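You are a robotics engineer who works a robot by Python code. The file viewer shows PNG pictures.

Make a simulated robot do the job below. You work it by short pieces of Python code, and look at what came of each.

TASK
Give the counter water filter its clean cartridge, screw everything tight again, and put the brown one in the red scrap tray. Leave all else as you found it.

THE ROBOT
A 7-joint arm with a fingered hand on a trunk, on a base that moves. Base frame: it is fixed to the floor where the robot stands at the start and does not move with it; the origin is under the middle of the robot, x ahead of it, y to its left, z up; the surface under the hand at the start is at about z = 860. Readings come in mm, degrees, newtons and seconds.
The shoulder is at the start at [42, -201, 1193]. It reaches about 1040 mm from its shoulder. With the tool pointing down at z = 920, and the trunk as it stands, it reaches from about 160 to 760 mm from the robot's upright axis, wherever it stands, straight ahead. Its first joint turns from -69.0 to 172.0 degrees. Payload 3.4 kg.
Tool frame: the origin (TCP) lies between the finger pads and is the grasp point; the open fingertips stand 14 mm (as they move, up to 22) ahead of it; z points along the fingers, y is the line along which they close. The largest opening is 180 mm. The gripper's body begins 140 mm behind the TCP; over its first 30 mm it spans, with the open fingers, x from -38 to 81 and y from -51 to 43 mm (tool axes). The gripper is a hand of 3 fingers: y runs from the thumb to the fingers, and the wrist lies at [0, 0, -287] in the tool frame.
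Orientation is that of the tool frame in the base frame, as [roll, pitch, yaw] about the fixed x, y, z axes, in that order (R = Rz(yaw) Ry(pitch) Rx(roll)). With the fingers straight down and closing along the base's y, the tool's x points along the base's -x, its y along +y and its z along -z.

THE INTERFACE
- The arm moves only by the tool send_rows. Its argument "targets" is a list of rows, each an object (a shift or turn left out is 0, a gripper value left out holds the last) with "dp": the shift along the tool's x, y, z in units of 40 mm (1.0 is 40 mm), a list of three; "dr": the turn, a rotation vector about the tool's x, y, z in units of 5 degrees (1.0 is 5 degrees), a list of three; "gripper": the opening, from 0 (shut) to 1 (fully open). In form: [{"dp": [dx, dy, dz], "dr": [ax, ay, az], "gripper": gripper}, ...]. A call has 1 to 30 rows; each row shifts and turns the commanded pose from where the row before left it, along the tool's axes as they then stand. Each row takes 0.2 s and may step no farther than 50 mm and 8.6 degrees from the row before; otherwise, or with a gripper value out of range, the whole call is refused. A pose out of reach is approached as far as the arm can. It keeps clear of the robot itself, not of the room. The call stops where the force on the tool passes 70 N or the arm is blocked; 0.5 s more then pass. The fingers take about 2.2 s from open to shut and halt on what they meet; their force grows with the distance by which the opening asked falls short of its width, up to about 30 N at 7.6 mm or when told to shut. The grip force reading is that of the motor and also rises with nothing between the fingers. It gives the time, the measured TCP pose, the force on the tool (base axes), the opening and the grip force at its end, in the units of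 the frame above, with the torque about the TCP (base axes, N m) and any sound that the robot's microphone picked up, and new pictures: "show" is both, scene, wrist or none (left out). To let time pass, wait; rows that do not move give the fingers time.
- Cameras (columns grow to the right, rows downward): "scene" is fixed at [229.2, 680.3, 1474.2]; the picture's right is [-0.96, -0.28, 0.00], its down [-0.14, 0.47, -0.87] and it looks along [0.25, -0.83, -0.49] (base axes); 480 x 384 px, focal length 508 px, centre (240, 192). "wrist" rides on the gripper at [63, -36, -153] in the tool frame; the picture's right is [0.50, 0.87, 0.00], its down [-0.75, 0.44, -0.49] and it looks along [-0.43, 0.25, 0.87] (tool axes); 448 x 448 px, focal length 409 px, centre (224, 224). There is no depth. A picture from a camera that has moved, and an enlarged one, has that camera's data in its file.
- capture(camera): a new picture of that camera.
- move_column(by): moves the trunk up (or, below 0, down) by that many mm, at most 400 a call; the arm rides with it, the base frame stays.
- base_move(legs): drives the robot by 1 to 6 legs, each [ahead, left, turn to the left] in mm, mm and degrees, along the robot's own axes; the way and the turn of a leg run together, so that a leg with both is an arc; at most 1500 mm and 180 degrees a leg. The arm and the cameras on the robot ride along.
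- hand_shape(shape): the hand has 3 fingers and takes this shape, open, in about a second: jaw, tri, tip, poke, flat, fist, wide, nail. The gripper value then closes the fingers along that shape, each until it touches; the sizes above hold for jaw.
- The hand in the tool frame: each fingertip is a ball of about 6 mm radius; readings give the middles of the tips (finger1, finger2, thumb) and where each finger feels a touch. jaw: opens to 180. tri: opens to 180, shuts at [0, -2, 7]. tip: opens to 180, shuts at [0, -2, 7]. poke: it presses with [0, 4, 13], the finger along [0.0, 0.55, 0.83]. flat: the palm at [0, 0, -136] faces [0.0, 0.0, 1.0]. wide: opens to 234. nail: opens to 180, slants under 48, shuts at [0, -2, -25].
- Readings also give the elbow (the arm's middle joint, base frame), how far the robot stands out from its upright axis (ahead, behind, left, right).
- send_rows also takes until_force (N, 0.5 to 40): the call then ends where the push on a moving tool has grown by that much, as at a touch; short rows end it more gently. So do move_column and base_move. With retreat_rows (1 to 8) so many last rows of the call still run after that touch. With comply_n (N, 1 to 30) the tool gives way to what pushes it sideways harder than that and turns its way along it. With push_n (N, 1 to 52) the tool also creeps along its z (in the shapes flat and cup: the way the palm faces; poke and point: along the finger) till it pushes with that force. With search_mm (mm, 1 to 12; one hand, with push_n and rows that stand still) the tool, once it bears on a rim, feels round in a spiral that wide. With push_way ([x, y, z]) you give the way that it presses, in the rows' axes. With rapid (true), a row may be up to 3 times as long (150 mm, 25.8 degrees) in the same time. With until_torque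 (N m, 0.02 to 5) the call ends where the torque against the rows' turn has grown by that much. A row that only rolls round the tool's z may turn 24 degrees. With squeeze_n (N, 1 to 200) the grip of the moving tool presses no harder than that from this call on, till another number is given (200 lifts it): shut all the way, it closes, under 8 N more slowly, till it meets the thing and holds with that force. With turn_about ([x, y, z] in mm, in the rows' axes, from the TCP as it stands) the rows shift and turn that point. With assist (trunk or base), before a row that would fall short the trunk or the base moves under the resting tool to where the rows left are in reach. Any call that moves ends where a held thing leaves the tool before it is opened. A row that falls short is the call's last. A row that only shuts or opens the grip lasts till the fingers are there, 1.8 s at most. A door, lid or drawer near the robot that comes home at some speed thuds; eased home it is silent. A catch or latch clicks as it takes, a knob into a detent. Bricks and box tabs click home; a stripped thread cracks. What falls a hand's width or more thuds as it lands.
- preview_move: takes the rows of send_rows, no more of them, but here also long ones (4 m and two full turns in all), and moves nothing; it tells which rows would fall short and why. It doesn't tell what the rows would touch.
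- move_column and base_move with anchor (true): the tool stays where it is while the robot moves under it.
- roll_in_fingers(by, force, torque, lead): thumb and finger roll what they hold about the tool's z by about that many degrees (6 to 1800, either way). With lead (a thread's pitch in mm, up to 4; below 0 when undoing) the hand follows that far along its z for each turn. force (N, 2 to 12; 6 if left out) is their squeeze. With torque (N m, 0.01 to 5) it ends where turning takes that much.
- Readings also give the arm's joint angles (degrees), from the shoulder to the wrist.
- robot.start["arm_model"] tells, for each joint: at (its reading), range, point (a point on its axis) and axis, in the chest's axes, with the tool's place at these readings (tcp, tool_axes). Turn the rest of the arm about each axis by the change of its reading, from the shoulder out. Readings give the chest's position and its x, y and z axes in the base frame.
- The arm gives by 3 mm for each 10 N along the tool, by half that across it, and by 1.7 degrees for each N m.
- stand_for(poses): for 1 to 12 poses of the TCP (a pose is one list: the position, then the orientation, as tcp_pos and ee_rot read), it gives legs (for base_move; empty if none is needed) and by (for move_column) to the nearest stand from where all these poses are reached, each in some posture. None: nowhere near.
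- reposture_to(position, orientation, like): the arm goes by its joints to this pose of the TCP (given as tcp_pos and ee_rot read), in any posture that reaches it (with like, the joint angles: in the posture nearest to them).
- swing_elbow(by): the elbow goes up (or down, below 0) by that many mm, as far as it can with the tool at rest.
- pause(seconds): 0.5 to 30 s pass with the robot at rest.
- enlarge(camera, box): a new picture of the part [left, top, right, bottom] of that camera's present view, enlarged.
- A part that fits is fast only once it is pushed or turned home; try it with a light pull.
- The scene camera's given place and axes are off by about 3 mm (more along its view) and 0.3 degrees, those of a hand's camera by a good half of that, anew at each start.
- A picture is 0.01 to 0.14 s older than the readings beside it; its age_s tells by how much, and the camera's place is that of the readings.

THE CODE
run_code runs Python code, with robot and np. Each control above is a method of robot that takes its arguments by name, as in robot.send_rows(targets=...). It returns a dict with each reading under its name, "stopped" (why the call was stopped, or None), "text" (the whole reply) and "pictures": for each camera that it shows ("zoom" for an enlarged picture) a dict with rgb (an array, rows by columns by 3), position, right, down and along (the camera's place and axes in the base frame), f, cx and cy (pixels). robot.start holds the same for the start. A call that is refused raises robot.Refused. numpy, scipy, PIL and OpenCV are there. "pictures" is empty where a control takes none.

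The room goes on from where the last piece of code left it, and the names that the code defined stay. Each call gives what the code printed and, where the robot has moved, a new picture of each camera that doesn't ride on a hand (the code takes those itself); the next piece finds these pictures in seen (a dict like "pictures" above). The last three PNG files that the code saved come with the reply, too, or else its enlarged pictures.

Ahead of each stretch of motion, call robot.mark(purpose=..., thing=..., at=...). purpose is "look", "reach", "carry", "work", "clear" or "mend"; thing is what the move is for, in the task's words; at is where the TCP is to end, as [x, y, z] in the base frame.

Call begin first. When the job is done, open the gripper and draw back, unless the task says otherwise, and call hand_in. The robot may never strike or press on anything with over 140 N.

Request:
begin()

```text
The code runs in /workdir/runs/start0.
clock: 0.0
tcp_pos: [434.6, -94.3, 1196.4]
ee_rot: [179.9, -0.1, -180.0]
contact_force: [-0.2, -0.1, 0.6]
moment: [0.01, 0.04, 0.01]
opening: 179.7
gripper_force: 0.1
shape: jaw
fingertips: [[82.6, 47.8, 6.8], [-82.8, 47.8, 7.4], [-0.1, -96.2, 7.3]]
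joint angles: [115.9, 35.1, -74.2, 95.9, -67.6, 115.1, 158.4]
elbow: [345.5, -393.8, 1325.0]
trunk travel left (down, up): [-300.0, 242.0]
robot x, y, heading: [-1.3, -2.9, -0.2]
stands out: [547.0, 255.0, 238.0, 481.0]
chest position: [24.8, -4.3, 1194.1]
chest axes: [[0.9972, 0.0003, -0.0753], [0.0, 1.0, 0.0036], [0.0753, -0.0036, 0.9972]]
at 0 s; pictures: scene
```

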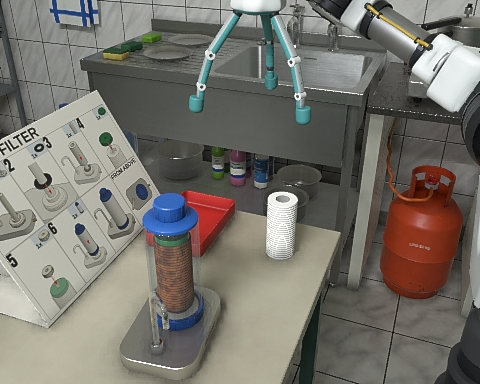

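```python
print(robot.start.keys())
print(robot.start['arm_model'])
from PIL import Image
def save(p,name,scale=1):
    im=Image.fromarray(p['rgb'])
    if scale!=1: im=im.resize((int(im.width*scale),int(im.height*scale)),Image.LANCZOS)
    im.save(name)
r=robot.enlarge(camera='scene',box=[0,80,170,340]); save(r['pictures']['zoom'],'a.png'); print({k:v for k,v in r['pictures']['zoom'].items() if k!='rgb'}, r['pictures']['zoom']['rgb'].shape)
r=robot.enlarge(camera='scene',box=[100,180,310,384]); save(r['pictures']['zoom'],'b.png')
r=robot.capture(camera='wrist'); save(r['pictures']['wrist'],'c.png',2)
print({k:v for k,v in r['pictures']['wrist'].items() if k!='rgb'})
```

```text
dict_keys(['stopped', 'text', 'clock', 'tcp_pos', 'ee_rot', 'contact_force', 'moment', 'opening', 'gripper_force', 'shape', 'fingertips', 'joint angles', 'elbow', 'trunk travel left (down, up)', 'robot x, y, heading', 'stands out', 'chest position', 'chest axes', 'pictures', 'arm_model'])
{'at': [115.87, 35.05, -74.24, 95.88, -67.56, 115.14, 158.39], 'range': [[-66.0, 170.0], [-23.0, 147.0], [-147.0, 147.0], [2.0, 144.0], [-164.0, 164.0], [-115.0, 115.0], [-172.0, 172.0]], 'point': [[16.0, -121.7, 0.8], [16.0, -196.7, 1.1], [100.9, -262.8, 42.9], [311.0, -391.9, 155.8], [369.9, -311.7, 219.5], [380.9, -83.3, 321.9], [385.1, -83.7, 267.0]], 'axis': [[-0.0003, -1.0, 0.0036], [0.4393, -0.0034, -0.8983], [0.7352, -0.5733, 0.3617], [-0.563, -0.2193, 0.7968], [0.3001, 0.8441, 0.4443], [-0.9266, 0.3686, -0.0742], [0.0774, -0.0061, -0.997]], 'slides': [False, False, False, False, False, False, False], 'tcp': [403.1, -85.1, 35.5], 'tool_axes': [[-0.997, 0.0003, -0.0774], [0.0007, 1.0, -0.006], [0.0774, -0.0061, -0.997]]}
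{'position': array([ 229.2,  680.3, 1474.2]), 'right': array([-0.9589, -0.2838,  0.    ]), 'down': array([-0.1404,  0.4743, -0.8691]), 'along': array([ 0.2467, -0.8334, -0.4946]), 'f': 750.5, 'cx': 354.5, 'cy': 165.4, 'age_s': 0.059} (384, 480, 3)
{'position': array([ 369.8, -129.7, 1348.9]), 'right': array([-0.4997,  0.8662,  0.0019]), 'down': array([0.7549, 0.4344, 0.4914]), 'along': array([ 0.4248,  0.247 , -0.8709]), 'f': 409.4, 'cx': 224.0, 'cy': 224.0, 'age_s': 0.038}
at 0 s; pictures: a.png, b.png, c.png
```

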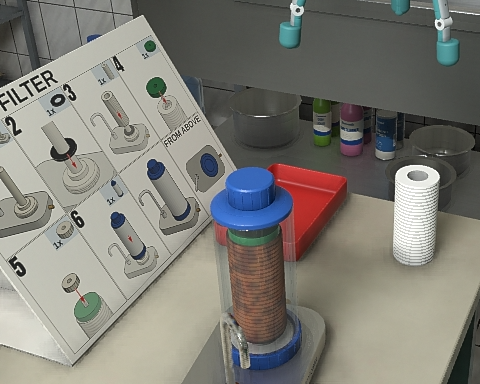

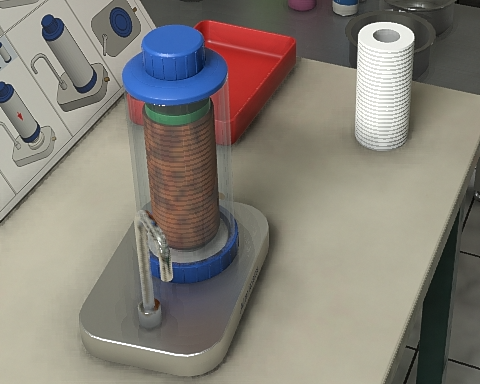

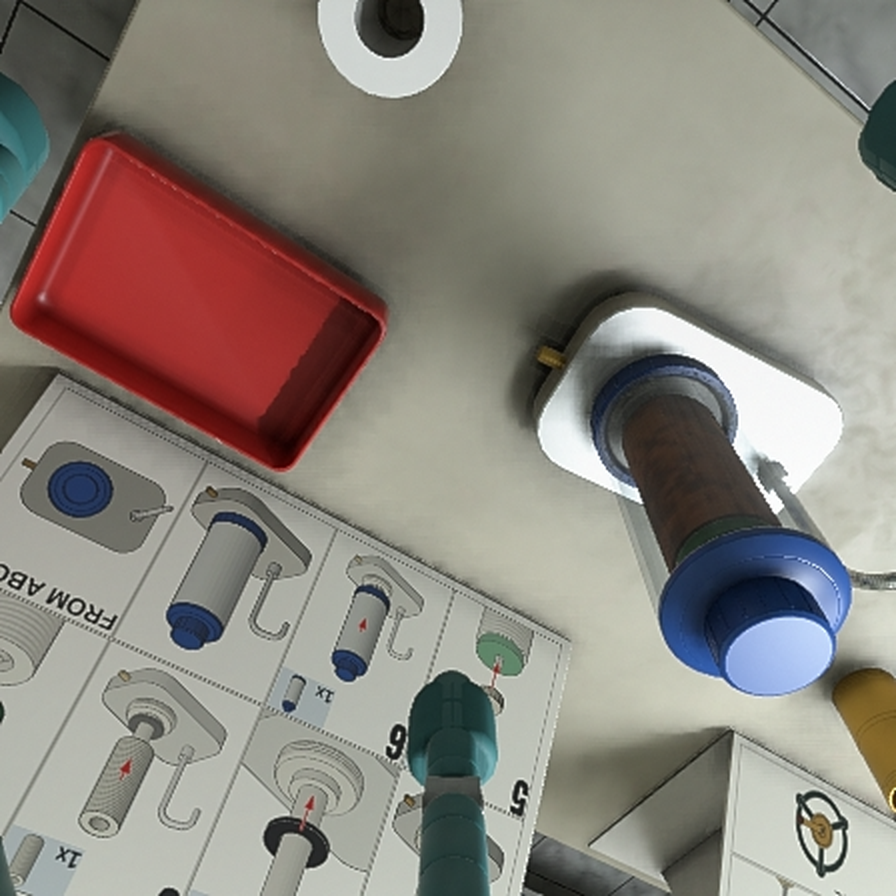

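```python
def zoom(cam,box,name,scale=2,rot=0):
    r=robot.enlarge(camera=cam,box=box); p=r['pictures']['zoom']
    im=Image.fromarray(p['rgb']); im=im.resize((int(im.width*scale),int(im.height*scale)),Image.LANCZOS)
    if rot: im=im.rotate(rot,expand=True)
    im.save(name); return p
z1=zoom('scene',[0,90,150,210],'a.png')
z2=zoom('scene',[0,200,160,328],'b.png')
z3=zoom('wrist',[0,180,290,448],'c.png',rot=180)
```

```text
at 0 s; pictures: a.png, b.png, c.png
```

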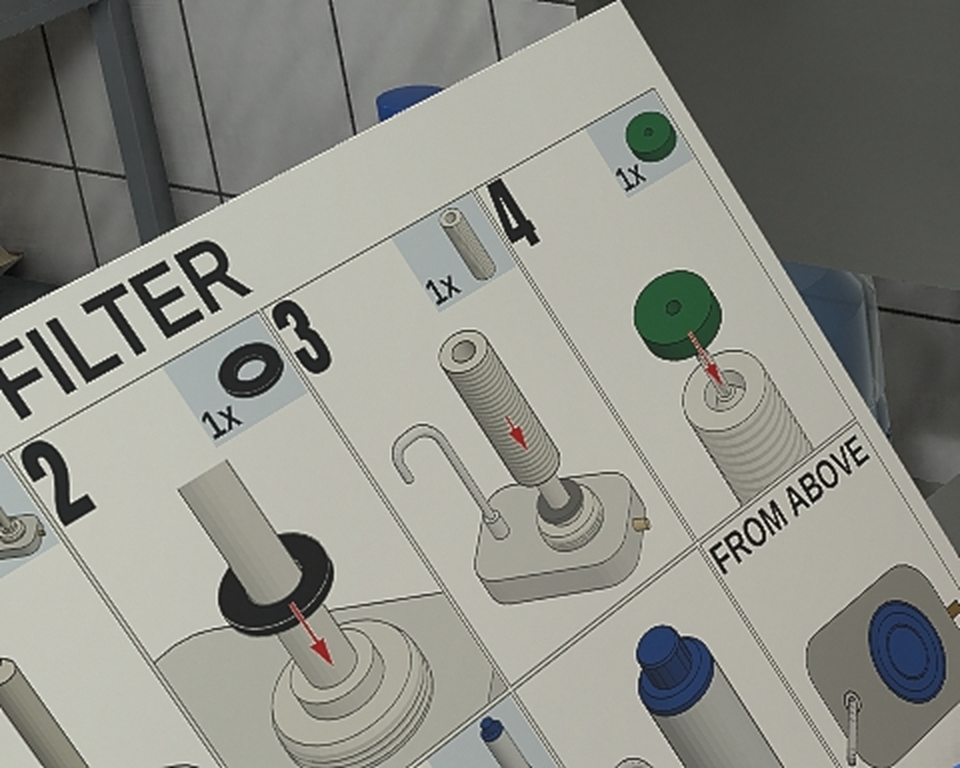

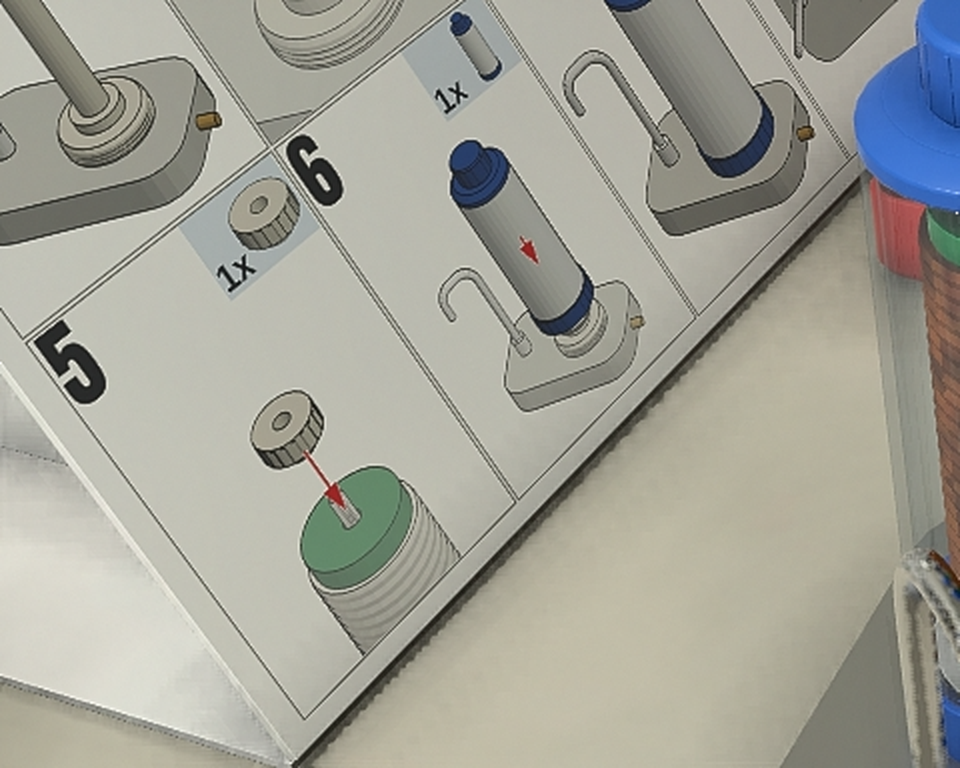

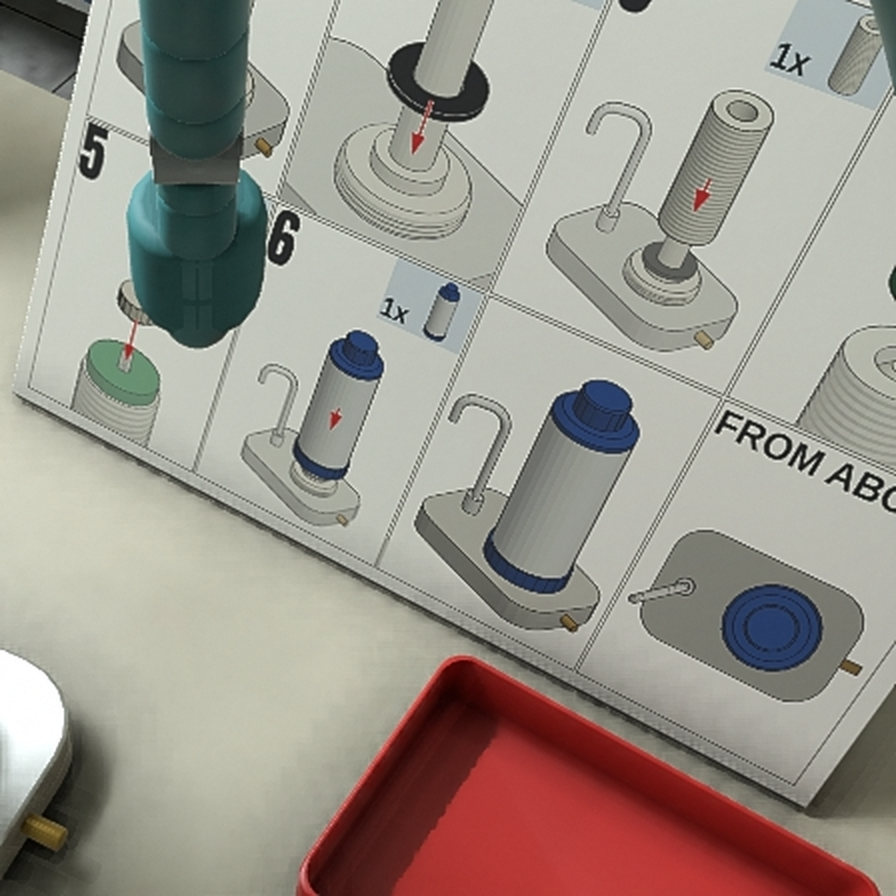

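```python
z4=zoom('scene',[125,185,225,265],'a.png')
z5=zoom('scene',[110,280,240,384],'b.png')
z6=zoom('wrist',[250,140,448,360],'c.png')
```

```text
at 0 s; pictures: a.png, b.png, c.png
```

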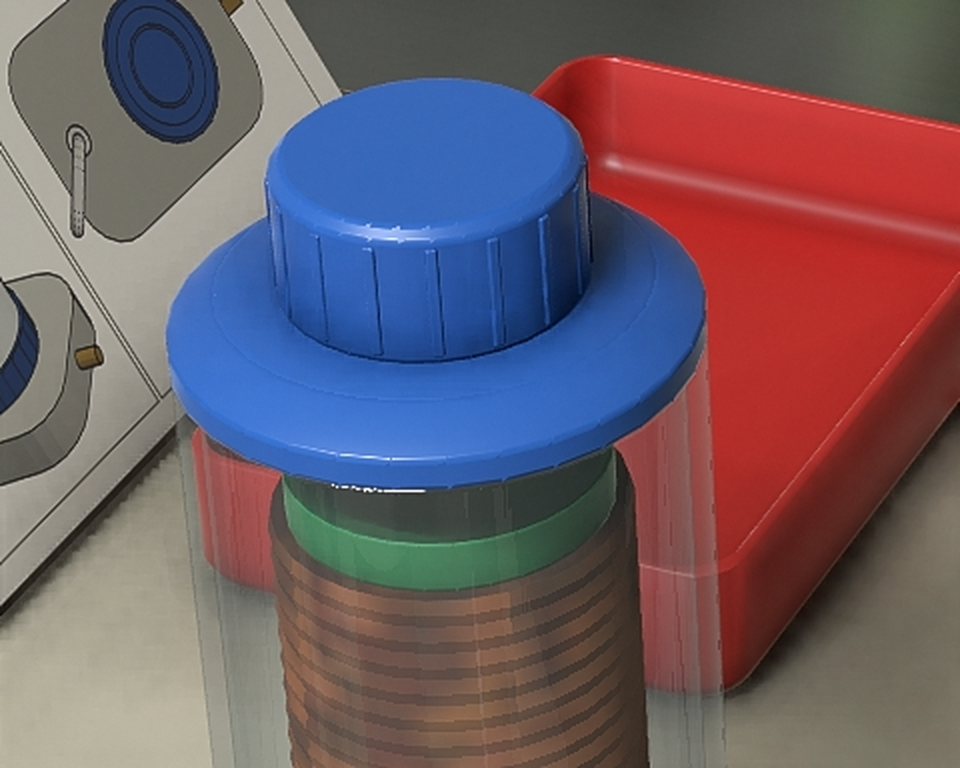

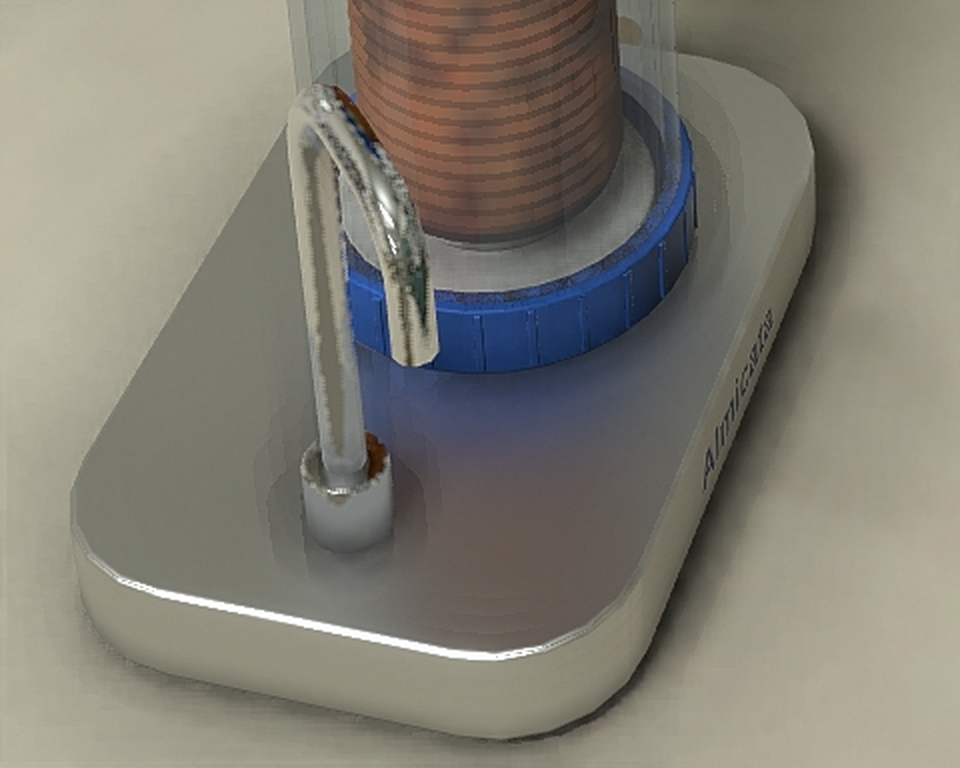

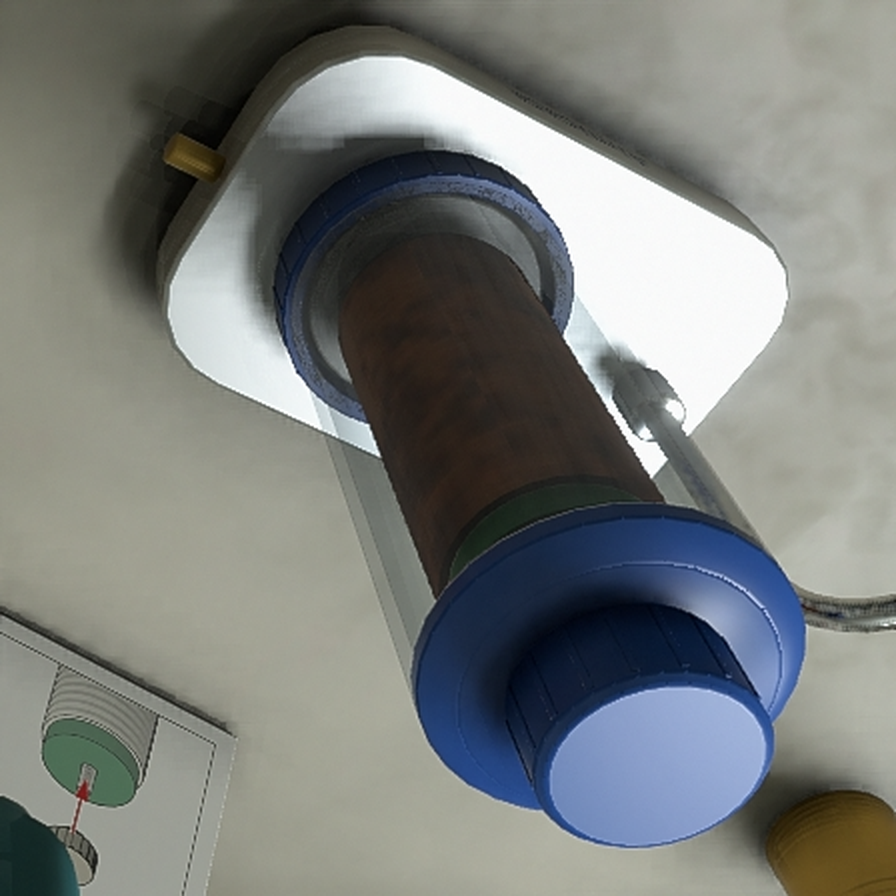

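```python
from scipy.spatial.transform import Rotation as Rot
from scipy.optimize import least_squares
import cv2
def ray(p,u,v):
    d=p['along']+p['right']*(u-p['cx'])/p['f']+p['down']*(v-p['cy'])/p['f']
    return np.array(p['position'],float), d/np.linalg.norm(d)
def onz(p,u,v,z):
    o,d=ray(p,u,v); return o+d*(z-o[2])/d[2]
def proj(p,X):
    X=np.asarray(X,float)-p['position']; w=X@p['along']
    return np.stack([p['cx']+p['f']*(X@p['right'])/w, p['cy']+p['f']*(X@p['down'])/w],-1)
def tri(*rs):
    A=np.zeros((3,3));b=np.zeros(3)
    for o,d in rs:
        M=np.eye(3)-np.outer(d,d);A+=M;b+=M@o
    X=np.linalg.solve(A,b)
    return X,[round(float(np.linalg.norm((np.eye(3)-np.outer(d,d))@(X-o))),2) for o,d in rs]
S0=robot.capture(camera='scene')['pictures']['scene']; W0=robot.capture(camera='wrist')['pictures']['wrist']
print('knob top',tri(ray(z4,425/2,153/2),ray(z6,656/2,765/2)))
print('spout foot',tri(ray(z5,347/2,470/2),ray(z6,659/2,417/2)))
z7=zoom('scene',[240,180,340,270],'a.png')
z8=zoom('wrist',[140,0,250,110],'b.png')
z9=zoom('wrist',[280,290,448,448],'c.png')
```

```text
knob top (array([ 506.7142627 ,  104.68861042, 1101.01419081]), [0.87, 0.87])
spout foot (array([502.96564909, 192.93600481, 905.19246533]), [0.89, 0.89])
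at 0 s; pictures: a.png, b.png, c.png
```

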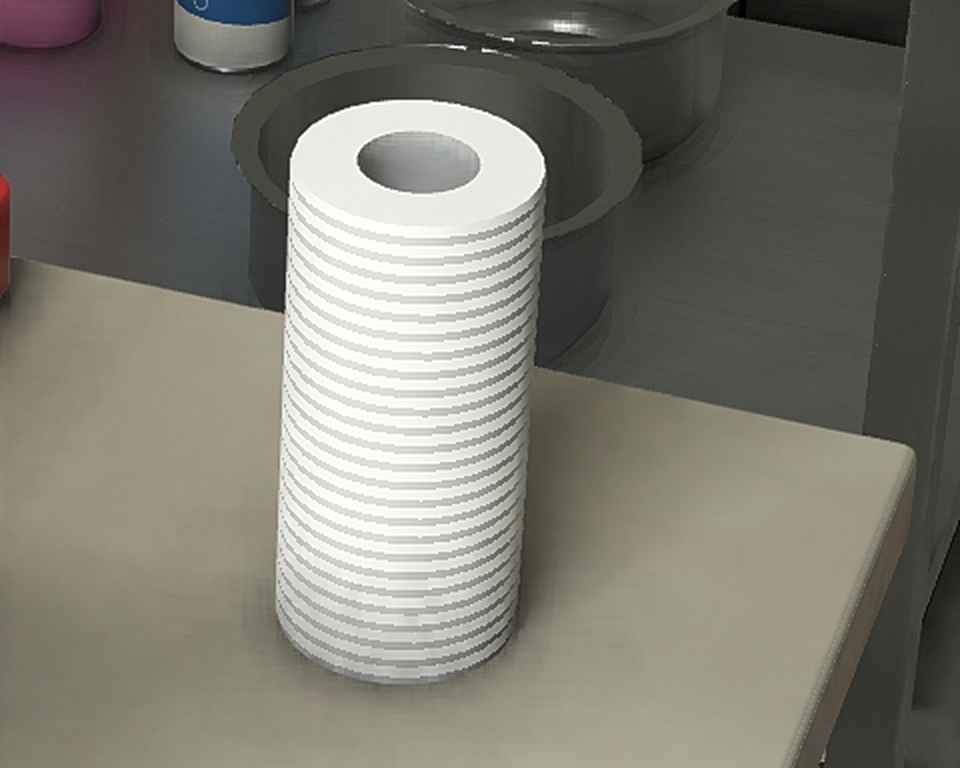

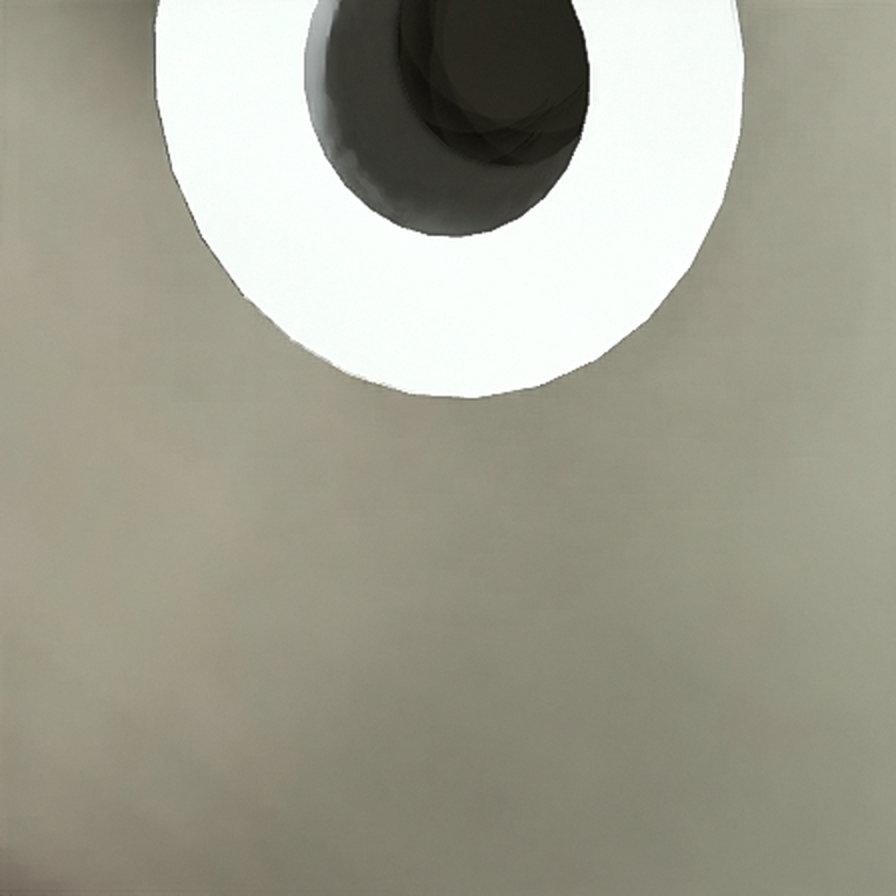

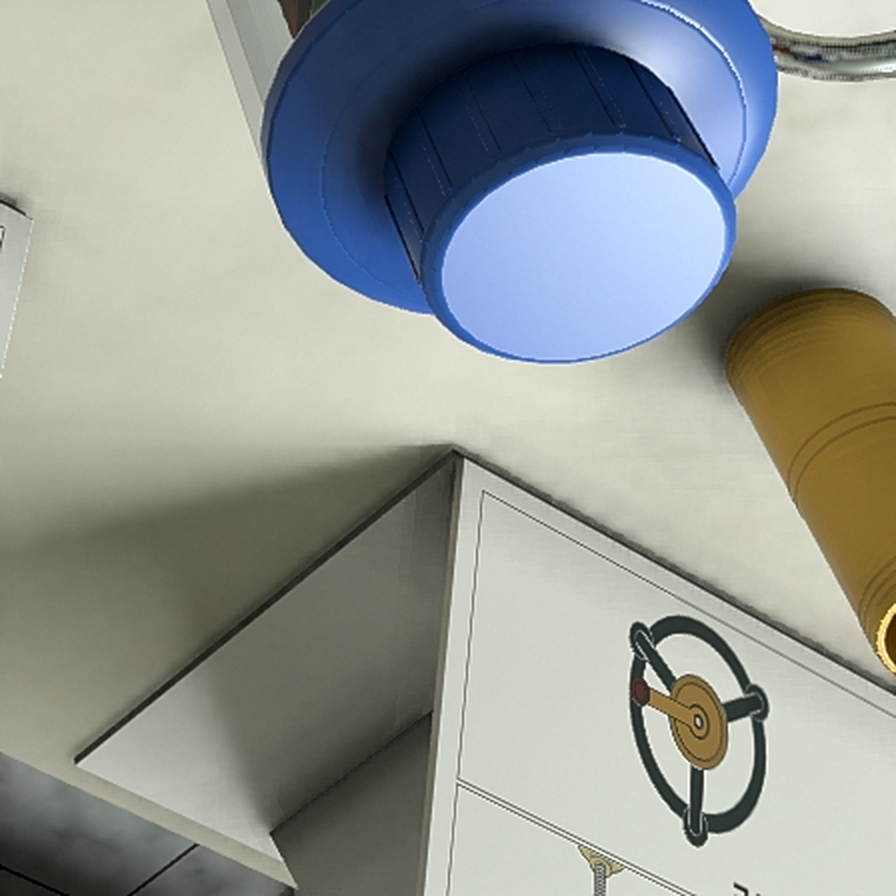

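```python
np.set_printoptions(precision=1,suppress=True)
def fitc(obs,x0,zfix=None,rfix=None):
    # obs: list of (pic, pts(2x scale)); horizontal circle
    def res(x):
        z=x[2] if zfix is None else zfix; R=x[3] if rfix is None else rfix
        out=[]
        for p,pts in obs:
            for u,v in pts:
                P=onz(p,u/2,v/2,z); out.append(np.hypot(P[0]-x[0],P[1]-x[1])-R)
        return out
    s=least_squares(res,x0); return s.x,np.round(s.fun,1)
print('cart top',fitc([(z7,[(290,165),(418,100),(546,165),(418,228),(330,118),(505,118)]),(z8,[(155,40),(743,60),(460,398),(245,296),(650,318),(172,170)])],[370,-140,985,30]))
print('cart hole',fitc([(z7,[(357,161),(419,131),(481,162),(419,193)]),(z8,[(304,70),(590,75),(452,237),(350,190),(550,190)])],[370,-140,985,14]))
print('knob flat',fitc([(z6,[(549,780),(765,748),(680,686),(636,845),(590,715),(730,808)]),(z4,[(278,155),(572,150),(425,80),(420,227)])],[506,104,1101,22]))
print('knob side',fitc([(z4,[(270,205),(588,190),(430,245)])],[506,104,1097,22],zfix=1097))
for nm,pt in dict(cartfoot=(400,683),cartfootL=(276,610),cartfootR=(519,615),tabcorner=(912,448)).items(): print(nm,onz(z7,pt[0]/2,pt[1]/2,860))
for nm,pt in dict(tray1=(105,135),tray2=(388,315),tray3=(285,472),tray4=(10,315)).items(): print(nm,onz(W0,pt[0]/2,pt[1]/2,900))
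for nm,pt in dict(board1=(58,370),board2=(570,640),b3=(735,730),brass=(870,690),edge1=(727,0),edge2=(870,120),edge3=(135,0),edge4=(60,160),base1=(630,290),base2=(845,415),base3=(535,420)).items(): print(nm,onz(W0,pt[0]/2,pt[1]/2,860))
for pt in [(340,232),(283,384),(235,210),(47,327),(140,232)]: print(pt,onz(S0,*pt,860))
```

```text
cart top (array([ 389. , -143.8,  983.2,   29. ]), array([-1.1, -0.4,  0.4, -0.9, -2.1,  0.9, -0.2, -0.8,  1.6,  1.1,  1. ,
        0.6]))
cart hole (array([ 389.3, -143.9,  983.5,   14.3]), array([-1.7, -0.7,  0.8, -0.4, -0.1, -0.7,  1.2,  1. ,  0.5]))
knob flat (array([ 507. ,  105.4, 1101.2,   21.3]), array([ 0.4, -0.8, -1.2,  1.1, -0.8, -0.7, -0.7,  2. ,  0.1,  0.7]))
knob side (array([ 507.8,   98.3, 1097. ,   27.3]), array([ 0.,  0., -0.]))
cartfoot [ 381.3 -116.5  860. ]
cartfootL [ 415.7 -135.9  860. ]
cartfootR [ 359.9 -150.3  860. ]
tabcorner [ 278.9 -247.5  860. ]
tray1 [ 516.2 -249.1  900. ]
tray2 [529.7 -76.4 900. ]
tray3 [656.1 -84.  900. ]
tray4 [ 638.4 -265.   900. ]
board1 [ 684.3 -239.8  860. ]
board2 [711.1 179.6 860. ]
b3 [725.2 358.7 860. ]
brass [633.2 424.7 860. ]
edge1 [301.8   1.  860. ]
edge2 [307.9 108.3 860. ]
edge3 [ 456.7 -267.6  860. ]
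edge4 [ 555.2 -277.7  860. ]
base1 [454.9  50.5 860. ]
base2 [453.4 227.2 860. ]
base3 [560.3  48.9 860. ]
(340, 232) [ 280.4 -249.1  860. ]
(283, 384) [313.2 174.1 860. ]
(235, 210) [ 522.8 -271.1  860. ]
(47, 327) [714.8 172.6 860. ]
(140, 232) [ 692.1 -127.2  860. ]
at 0 s; pictures: none, as the robot has not moved
```

```python
last=dict(robot.start)
def Rof(e): return Rot.from_euler('xyz',e,degrees=True)
def Rdown(yaw): return Rot.from_euler('xyz',[180,0,yaw],degrees=True)
def rows_path(wps,p0=None,R0=None,step=40,astep=8,ease=True):
    # wps: list of (pos,R or None,grip or None)
    p=np.array(last['tcp_pos'] if p0 is None else p0,float); R=Rof(last['ee_rot']) if R0 is None else R0
    rows=[]
    for w in wps:
        q,Q,g=w[:3]; st=w[3] if len(w)>3 else step
        q=np.array(q,float); Q=R if Q is None else Q
        rv=(R.inv()*Q).as_rotvec(degrees=True)
        n=max(1,int(np.ceil(np.linalg.norm(q-p)/st-1e-6)),int(np.ceil(np.linalg.norm(rv)/astep-1e-6)))
        d=(q-p)/n
        for i in range(n):
            row={'dp':(R.inv().apply(d)/40).tolist(),'dr':(rv/n/5).tolist()}
            if g is not None: row['gripper']=float(g)
            rows.append(row); R=R*Rot.from_rotvec(rv/n,degrees=True)
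        p=q
    return rows
def show(r,full=False):
    global last
    last=r
    if full: print(r['text'])
    else: print({k:r.get(k) for k in ['stopped','clock','tcp_pos','ee_rot','contact_force','moment','opening','gripper_force','fingertips','joint angles']}, {k:v for k,v in r.items() if k not in robot.start and k not in('text',)})
    return r
R0=Rdown(180)
for tgt in [[(507,105,1088)],[(507,105,1088),(507,105,1300)],[(507,105,1300),(378,150,1300),(378,150,1060)],[(410,-20,870)],[(590,-170,920)]]:
    rows=rows_path([(t,R0,None) for t in tgt],step=400,astep=90)
    print(tgt,robot.preview_move(targets=rows)['text'])
print(robot.stand_for(poses=[[507,105,1088,180,0,180],[507,105,1300,180,0,180],[378,150,1300,180,0,180],[378,150,1060,180,0,180],[410,-20,870,180,0,180],[590,-170,950,180,0,180]]))
zoom('scene',[170,0,330,128],'a.png');
```

```text
[(507, 105, 1088)] every row is in reach
fingertips at the last pose, as now bent (base frame): [[422.0, 155.0, 1081.0], [588.0, 155.0, 1081.0], [505.0, 11.0, 1082.0]]
[(507, 105, 1088), (507, 105, 1300)] every row is in reach
fingertips at the last pose, as now bent (base frame): [[422.0, 155.0, 1293.0], [588.0, 155.0, 1293.0], [505.0, 11.0, 1294.0]]
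[(507, 105, 1300), (378, 150, 1300), (378, 150, 1060)] every row is in reach
fingertips at the last pose, as now bent (base frame): [[294.0, 200.0, 1053.0], [460.0, 200.0, 1053.0], [376.0, 56.0, 1053.0]]
[(410, -20, 870)] every row is in reach
fingertips at the last pose, as now bent (base frame): [[326.0, 29.0, 863.0], [492.0, 29.0, 863.0], [409.0, -115.0, 864.0]]
[(590, -170, 920)] every row is in reach
fingertips at the last pose, as now bent (base frame): [[506.0, -121.0, 914.0], [672.0, -121.0, 914.0], [589.0, -265.0, 914.0]]
{'stopped': None, 'text': 'legs: []\nby: 200.0', 'legs': [], 'by': 200.0, 'pictures': {}}
at 0 s; pictures: scene, a.png
```

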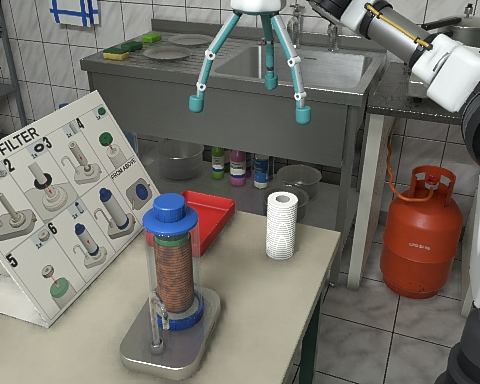

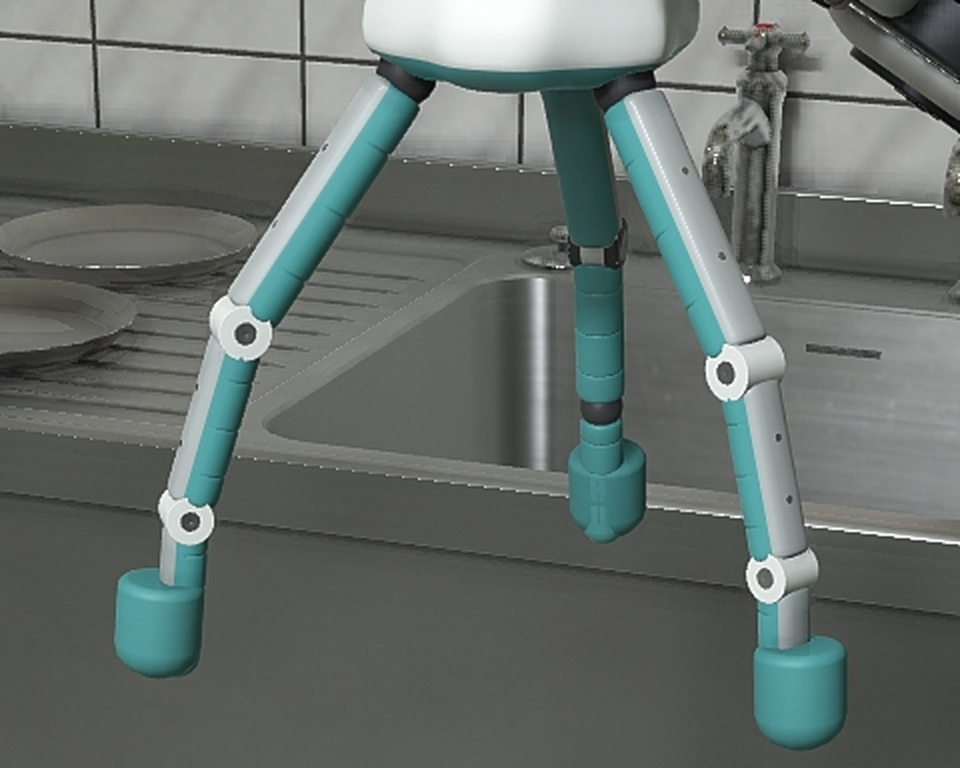

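```python
def zfront(p,u,v,c,R):
    # height where the ray meets the near side of an upright cylinder
    o,d=ray(p,u/2,v/2); a=d[:2]@d[:2]; m=o[:2]-np.array(c); b=2*m@d[:2]; cc=m@m-R*R
    t=(-b-np.sqrt(max(0,b*b-4*a*cc)))/(2*a); return o+t*d
def side(p,u,v,c):
    o,d=ray(p,u/2,v/2); t=(np.array(c)-o[:2])@d[:2]/(d[:2]@d[:2]); P=o+t*d; return P,np.linalg.norm(P[:2]-c)
c=(507,105)
print('knob sides',side(z4,266,195,c),side(z4,588,180,c))
print('flange sides',side(z4,167,350,c),side(z4,706,305,c))
print('cart sides',side(z4,272,540,c),side(z4,637,520,c))
print('green sides',side(z4,287,500,c),side(z4,615,490,c))
print('knob base',zfront(z4,440,361,c,24.2))
print('flange bottom',zfront(z4,440,487,c,41))
print('green top',zfront(z4,450,545,c,26),'green bottom',zfront(z4,450,590,c,26))
print('ring side',side(z5,696,200,c))
print('ring bottom',zfront(z5,500,373,c,43),'ring top',zfront(z5,500,308,c,43), 'cart bottom',zfront(z5,490,243,c,29))
print('spout top',side(z5,325,88,(503,193)))
```

```text
knob sides (array([ 527.3,  115.7, 1095.9]), np.float64(22.95328645793953)) (array([ 483.9,   95. , 1094. ]), np.float64(25.140681492350968))
flange sides (array([ 541.8,  124.6, 1071.2]), np.float64(39.96822700214907)) (array([ 468. ,   89.3, 1071. ]), np.float64(42.01612950785045))
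cart sides (array([ 531. ,  117.9, 1033.7]), np.float64(27.27245306956212)) (array([ 479.8,   93.4, 1031.2]), np.float64(29.568448072065))
green sides (array([ 528.5,  116.4, 1040.8]), np.float64(24.365305603871057)) (array([ 482.8,   94.5, 1037.1]), np.float64(26.403023368520543))
knob base [ 495.8  126.4 1078.8]
flange bottom [ 489.8  142.2 1067.8]
green top [ 495.6  128.4 1047. ] green bottom [ 496.1  128.6 1038.7]
ring side (array([465.9,  88.5, 894.7]), np.float64(44.30846927882413))
ring bottom [490.1 144.5 888.7] ring top [489.1 144.1 907.2] cart bottom [496.1 131.9 912.7]
spout top (array([ 498.9,  190.8, 1003.5]), np.float64(4.649027698942316))
at 0 s; pictures: none, as the robot has not moved
```

```python
def pv(wps):
    rows=rows_path(wps,step=400,astep=90); print(robot.preview_move(targets=rows)['text'].split('\nfingertips')[0])
for y in [200,260,320,380,440,500]:
    ys=list(range(200,y+1,60))
    print(y,end=' '); pv([((507,105,1140),Rdown(200),None),((507,105,1095),None,None)]+[((507,105,1095),Rdown(a),None) for a in ys[1:]]+[((507,105,1290),None,None),((378,150,1290),None,None),((378,150,1066),None,None)])
for P in [[507,105,1095],[507,105,1290],[378,150,1290],[378,150,1066],[410,-20,870],[590,-170,950],[389,-144,1000]]:
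    print(P,robot.stand_for(poses=[P+[180,0,-100]])['text'].replace('\n',' '))
```

```text
200 every row is in reach
260 every row is in reach
320 every row is in reach
380 every row is in reach
440 every row is in reach
500 would fall short: row 8 (row 8: joint 6, 7 at its end (1 is at the shoulder); short by 13.0 mm and 0.0 degrees; another posture of the arm reaches the last pose; with assist the robot looks for a place from which the rows are in reach)
[507, 105, 1095] legs: [] by: 0.0
[507, 105, 1290] legs: [] by: 200.0
[378, 150, 1290] legs: [] by: 100.0
[378, 150, 1066] legs: [] by: 0.0
[410, -20, 870] legs: [] by: 0.0
[590, -170, 950] legs: [] by: 0.0
[389, -144, 1000] legs: [] by: 0.0
at 0 s; pictures: scene
```

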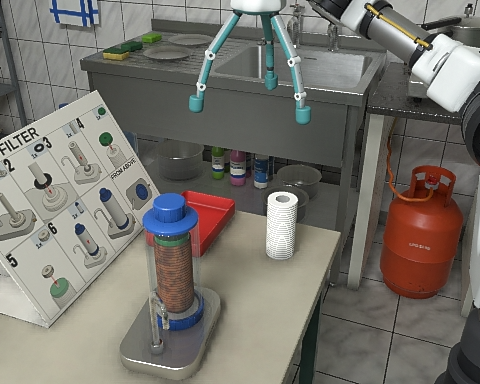

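```python
robot.mark(purpose='reach',thing='filter housing knob',at=[507,105,1095])
r=show(robot.move_column(by=180,anchor=True))
print(r['chest position'],r['elbow'])
rows=rows_path([((495,75,1160),Rdown(200),0.42),((507,105,1130),Rdown(205),0.42,25)])
print(robot.preview_move(targets=rows)['text'])
r=show(robot.send_rows(targets=rows,show='both'),True)
W1=r['pictures']['wrist']; save(W1,'a.png',2)
```

```text
{'stopped': None, 'clock': 3.3, 'tcp_pos': [434.6, -94.8, 1196.0], 'ee_rot': [179.9, -0.1, -180.0], 'contact_force': [-0.5, 0.7, 0.4], 'moment': [-0.01, -0.04, 0.0], 'opening': 179.7, 'gripper_force': 0.1, 'fingertips': [[82.6, 47.8, 6.8], [-82.8, 47.8, 7.4], [-0.1, -96.2, 7.3]], 'joint angles': [97.5, 40.3, -82.7, 107.1, -81.1, 99.9, 157.9]} {}
[5.2, -5.9, 1374.7] [332.0, -425.7, 1421.3]
every row is in reach
fingertips at the last pose, as now bent (base frame): [[410.0, 116.0, 1124.0], [560.0, 186.0, 1124.0], [546.0, 20.0, 1124.0]]
clock: 6.0
tcp_pos: [505.1, 108.5, 1127.9]
ee_rot: [179.8, 0.1, -155.1]
contact_force: [-0.6, -0.5, 0.0]
moment: [-0.01, 0.01, 0.03]
opening: 75.3
gripper_force: 0.2
shape: jaw
fingertips: [[37.9, 21.5, 7.3], [-37.9, 21.8, 6.5], [0.7, -44.4, 6.9]]
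joint angles: [92.4, 9.5, -86.8, 78.3, -88.7, 93.8, 133.9]
elbow: [405.2, -232.2, 1391.4]
joints allow a turn about the tool's z of: [40.0, -300.0]
trunk travel left (down, up): [-480.0, 62.0]
robot x, y, heading: [-1.3, -2.9, -0.2]
stands out: [614.0, 255.0, 238.0, 304.0]
chest position: [4.6, -2.7, 1374.6]
chest axes: [[1.0, 0.0, -0.0054], [0.0, 1.0, 0.0019], [0.0054, -0.0019, 1.0]]
at 6 s; pictures: scene, a.png
```

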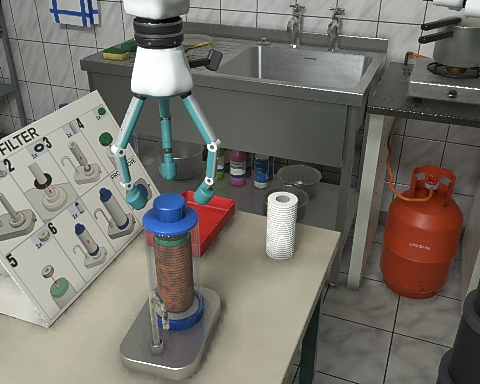

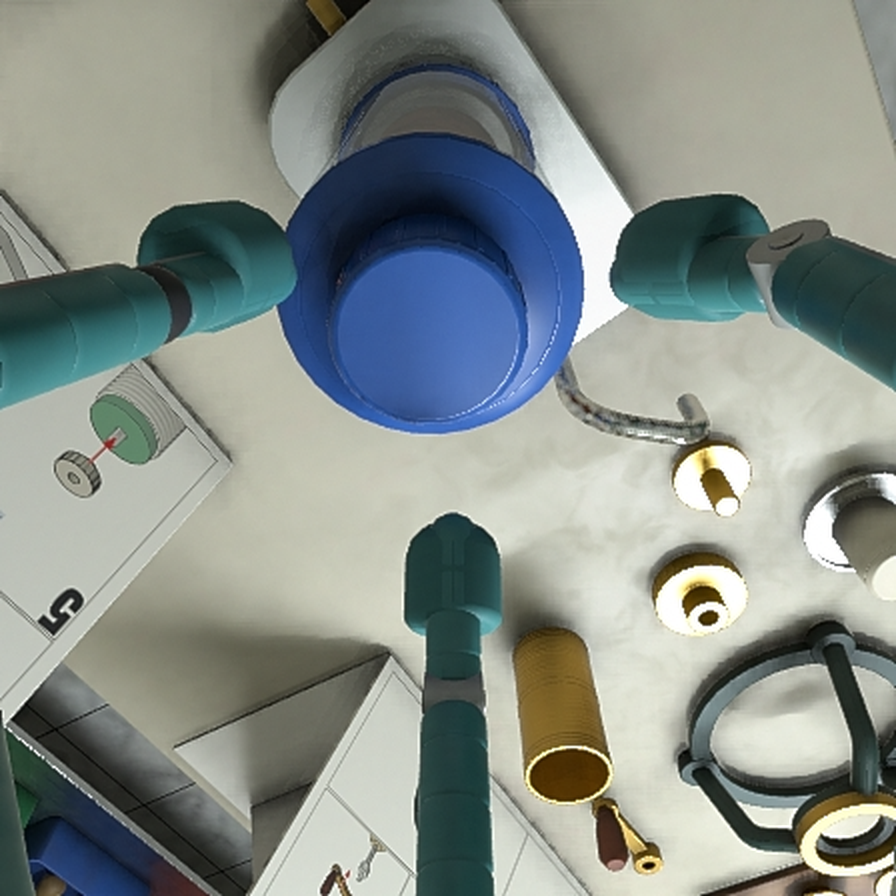

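```python
za=zoom('wrist',[130,55,300,225],'a.png')
zb=zoom('scene',[100,120,240,250],'b.png')
```

```text
at 6 s; pictures: a.png, b.png
```

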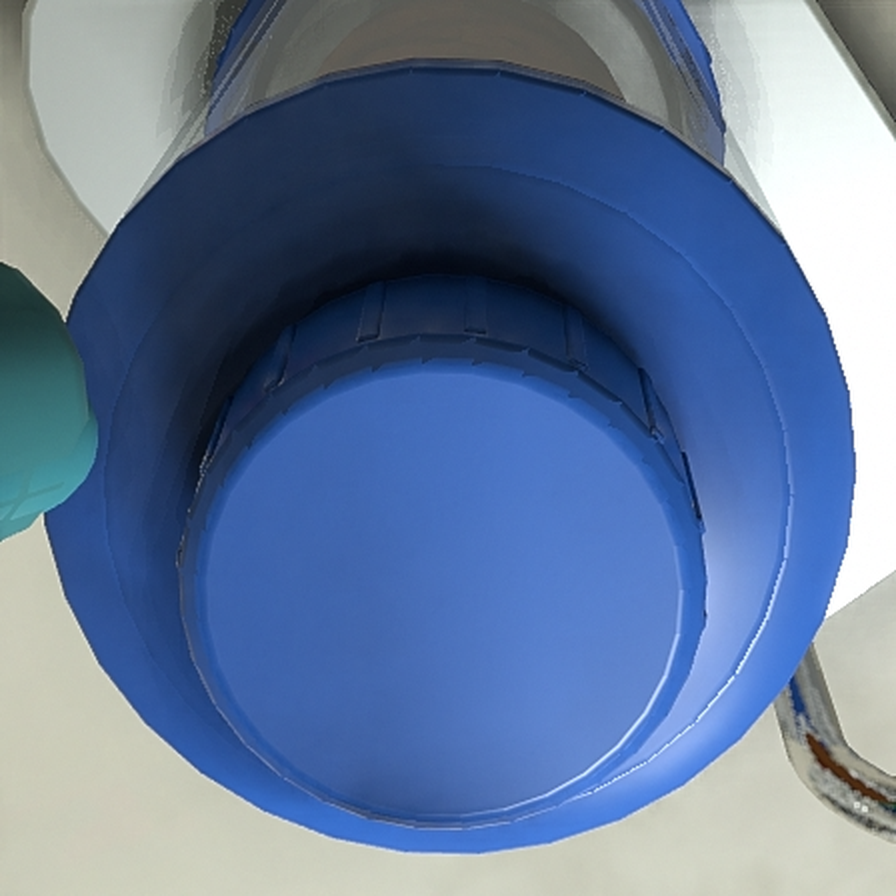

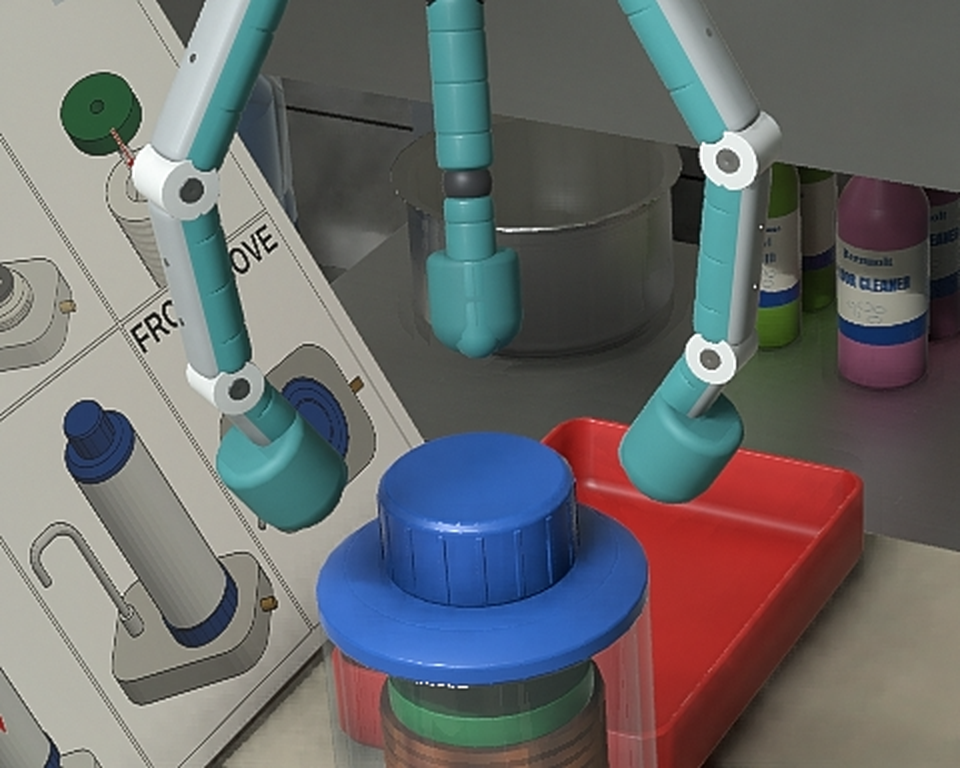

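```python
pa=[(205,590),(682,590),(445,366),(450,815),(270,432),(615,432),(290,765),(610,755)]
p6=[(549,780),(765,748),(680,686),(636,845),(590,715),(730,808)]
print(fitc([(za,pa),(z6,p6)],[506,104,1101,22]))
for z in (1099,1101,1103): print(z,fitc([(za,pa)],[506,104,1101,22],zfix=z)[0],fitc([(z6,p6)],[506,104,1101,22],zfix=z)[0])
fl=[(450,60),(855,470),(450,853),(60,590),(122,222),(730,178),(145,720),(740,755)]
print(fitc([(za,fl)],[506,104,1101,22],zfix=1071))
```

```text
(array([ 507.9,  105.2, 1101.5,   21.2]), array([-0.1,  0.1,  0.1,  0.1,  0.1,  0.4,  0.3,  0.3, -0.1, -0.1, -0.2,
        0.2, -0.4, -0.8]))
1099 [ 508.4  106.1 1110.4   21.7] [ 509.4  107.5 1102.2   21.2]
1101 [ 507.9  105.4 -115.4   21.4] [ 508.3  105.6 1101.1   21. ]
1103 [ 507.4  104.8 1101.    21.2] [ 507.2  103.7 1101.    20.9]
(array([ 508.3,  106.1, 1100.4,   41.5]), array([ 0.5, -0.6, -0.5,  0.3, -0.1, -0.3, -0.3,  1. ]))
at 6 s; pictures: none, as the robot has not moved
```

```python
C=np.array([507.9,105.3])
def tips(r=None):
    r=r or last; return Rof(r['ee_rot']).apply(np.array(r['fingertips']))+np.array(r['tcp_pos'])
def tipcirc(r=None):
    T=tips(r); A=np.c_[2*T[:,:2],np.ones(3)]; s=np.linalg.solve(A,(T[:,:2]**2).sum(1)); return np.round(s[:2],2),round(float(np.sqrt(s[2]+s[0]**2+s[1]**2)),2),np.round(T[:,2],1)
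rows=rows_path([((*C,1096),Rdown(195),0.36,12)])
r=show(robot.send_rows(targets=rows))
print(tipcirc())
```

```text
{'stopped': None, 'clock': 7.2, 'tcp_pos': [508.5, 104.7, 1098.6], 'ee_rot': [-179.8, 0.0, -164.8], 'contact_force': [-0.5, 0.1, -0.4], 'moment': [0.02, 0.0, -0.04], 'opening': 64.3, 'gripper_force': 0.1, 'fingertips': [[32.6, 18.4, 6.7], [-34.6, 18.6, 7.4], [-0.3, -39.2, 7.2]], 'joint angles': [90.4, 9.8, -88.4, 78.3, -90.4, 91.9, 143.3]} {"joints allow a turn about the tool's z of": [30.0, -310.0]}
(array([509.7, 104.4]), 38.64, array([1091.8, 1091.1, 1091.5]))
at 7 s; pictures: scene
```

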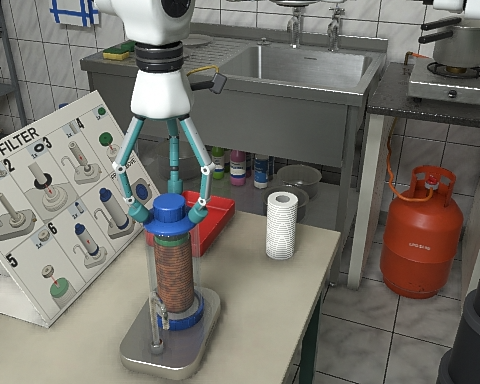

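```python
r=show(robot.send_rows(targets=[{'gripper':0.0}],show='both'),True)
print(tipcirc()); save(r['pictures']['wrist'],'a.png',2)
zb=zoom('scene',[110,150,230,250],'b.png')
```

```text
clock: 8.7
tcp_pos: [508.6, 103.4, 1098.0]
ee_rot: [-179.8, 0.0, -164.8]
contact_force: [1.0, -1.3, -0.3]
mean force: [0.2, 0.06, 0.25]
moment: [0.1, -0.02, 0.01]
opening: 42.5
gripper_force: 30.1
shape: jaw
fingertips: [[20.8, 12.7, 7.4], [-23.2, 15.6, 6.9], [0.5, -24.4, 5.9]]
touch: [[18.7, 10.8, 6.9], [-22.3, 14.3, 7.2], [-1.1, -23.4, 6.0]]
joint angles: [90.3, 9.9, -88.4, 78.4, -90.5, 91.8, 143.3]
elbow: [406.0, -237.4, 1379.2]
joints allow a turn about the tool's z of: [30.0, -310.0]
trunk travel left (down, up): [-480.0, 62.0]
robot x, y, heading: [-1.3, -2.9, -0.2]
stands out: [617.0, 255.0, 238.0, 306.0]
chest position: [4.9, -3.1, 1374.6]
chest axes: [[1.0, 0.0, -0.0057], [0.0001, 1.0, 0.0022], [0.0057, -0.0022, 1.0]]
(array([510.3, 105. ]), 25.63, array([1090.6, 1091. , 1092.2]))
at 9 s; pictures: scene, a.png, b.png
```

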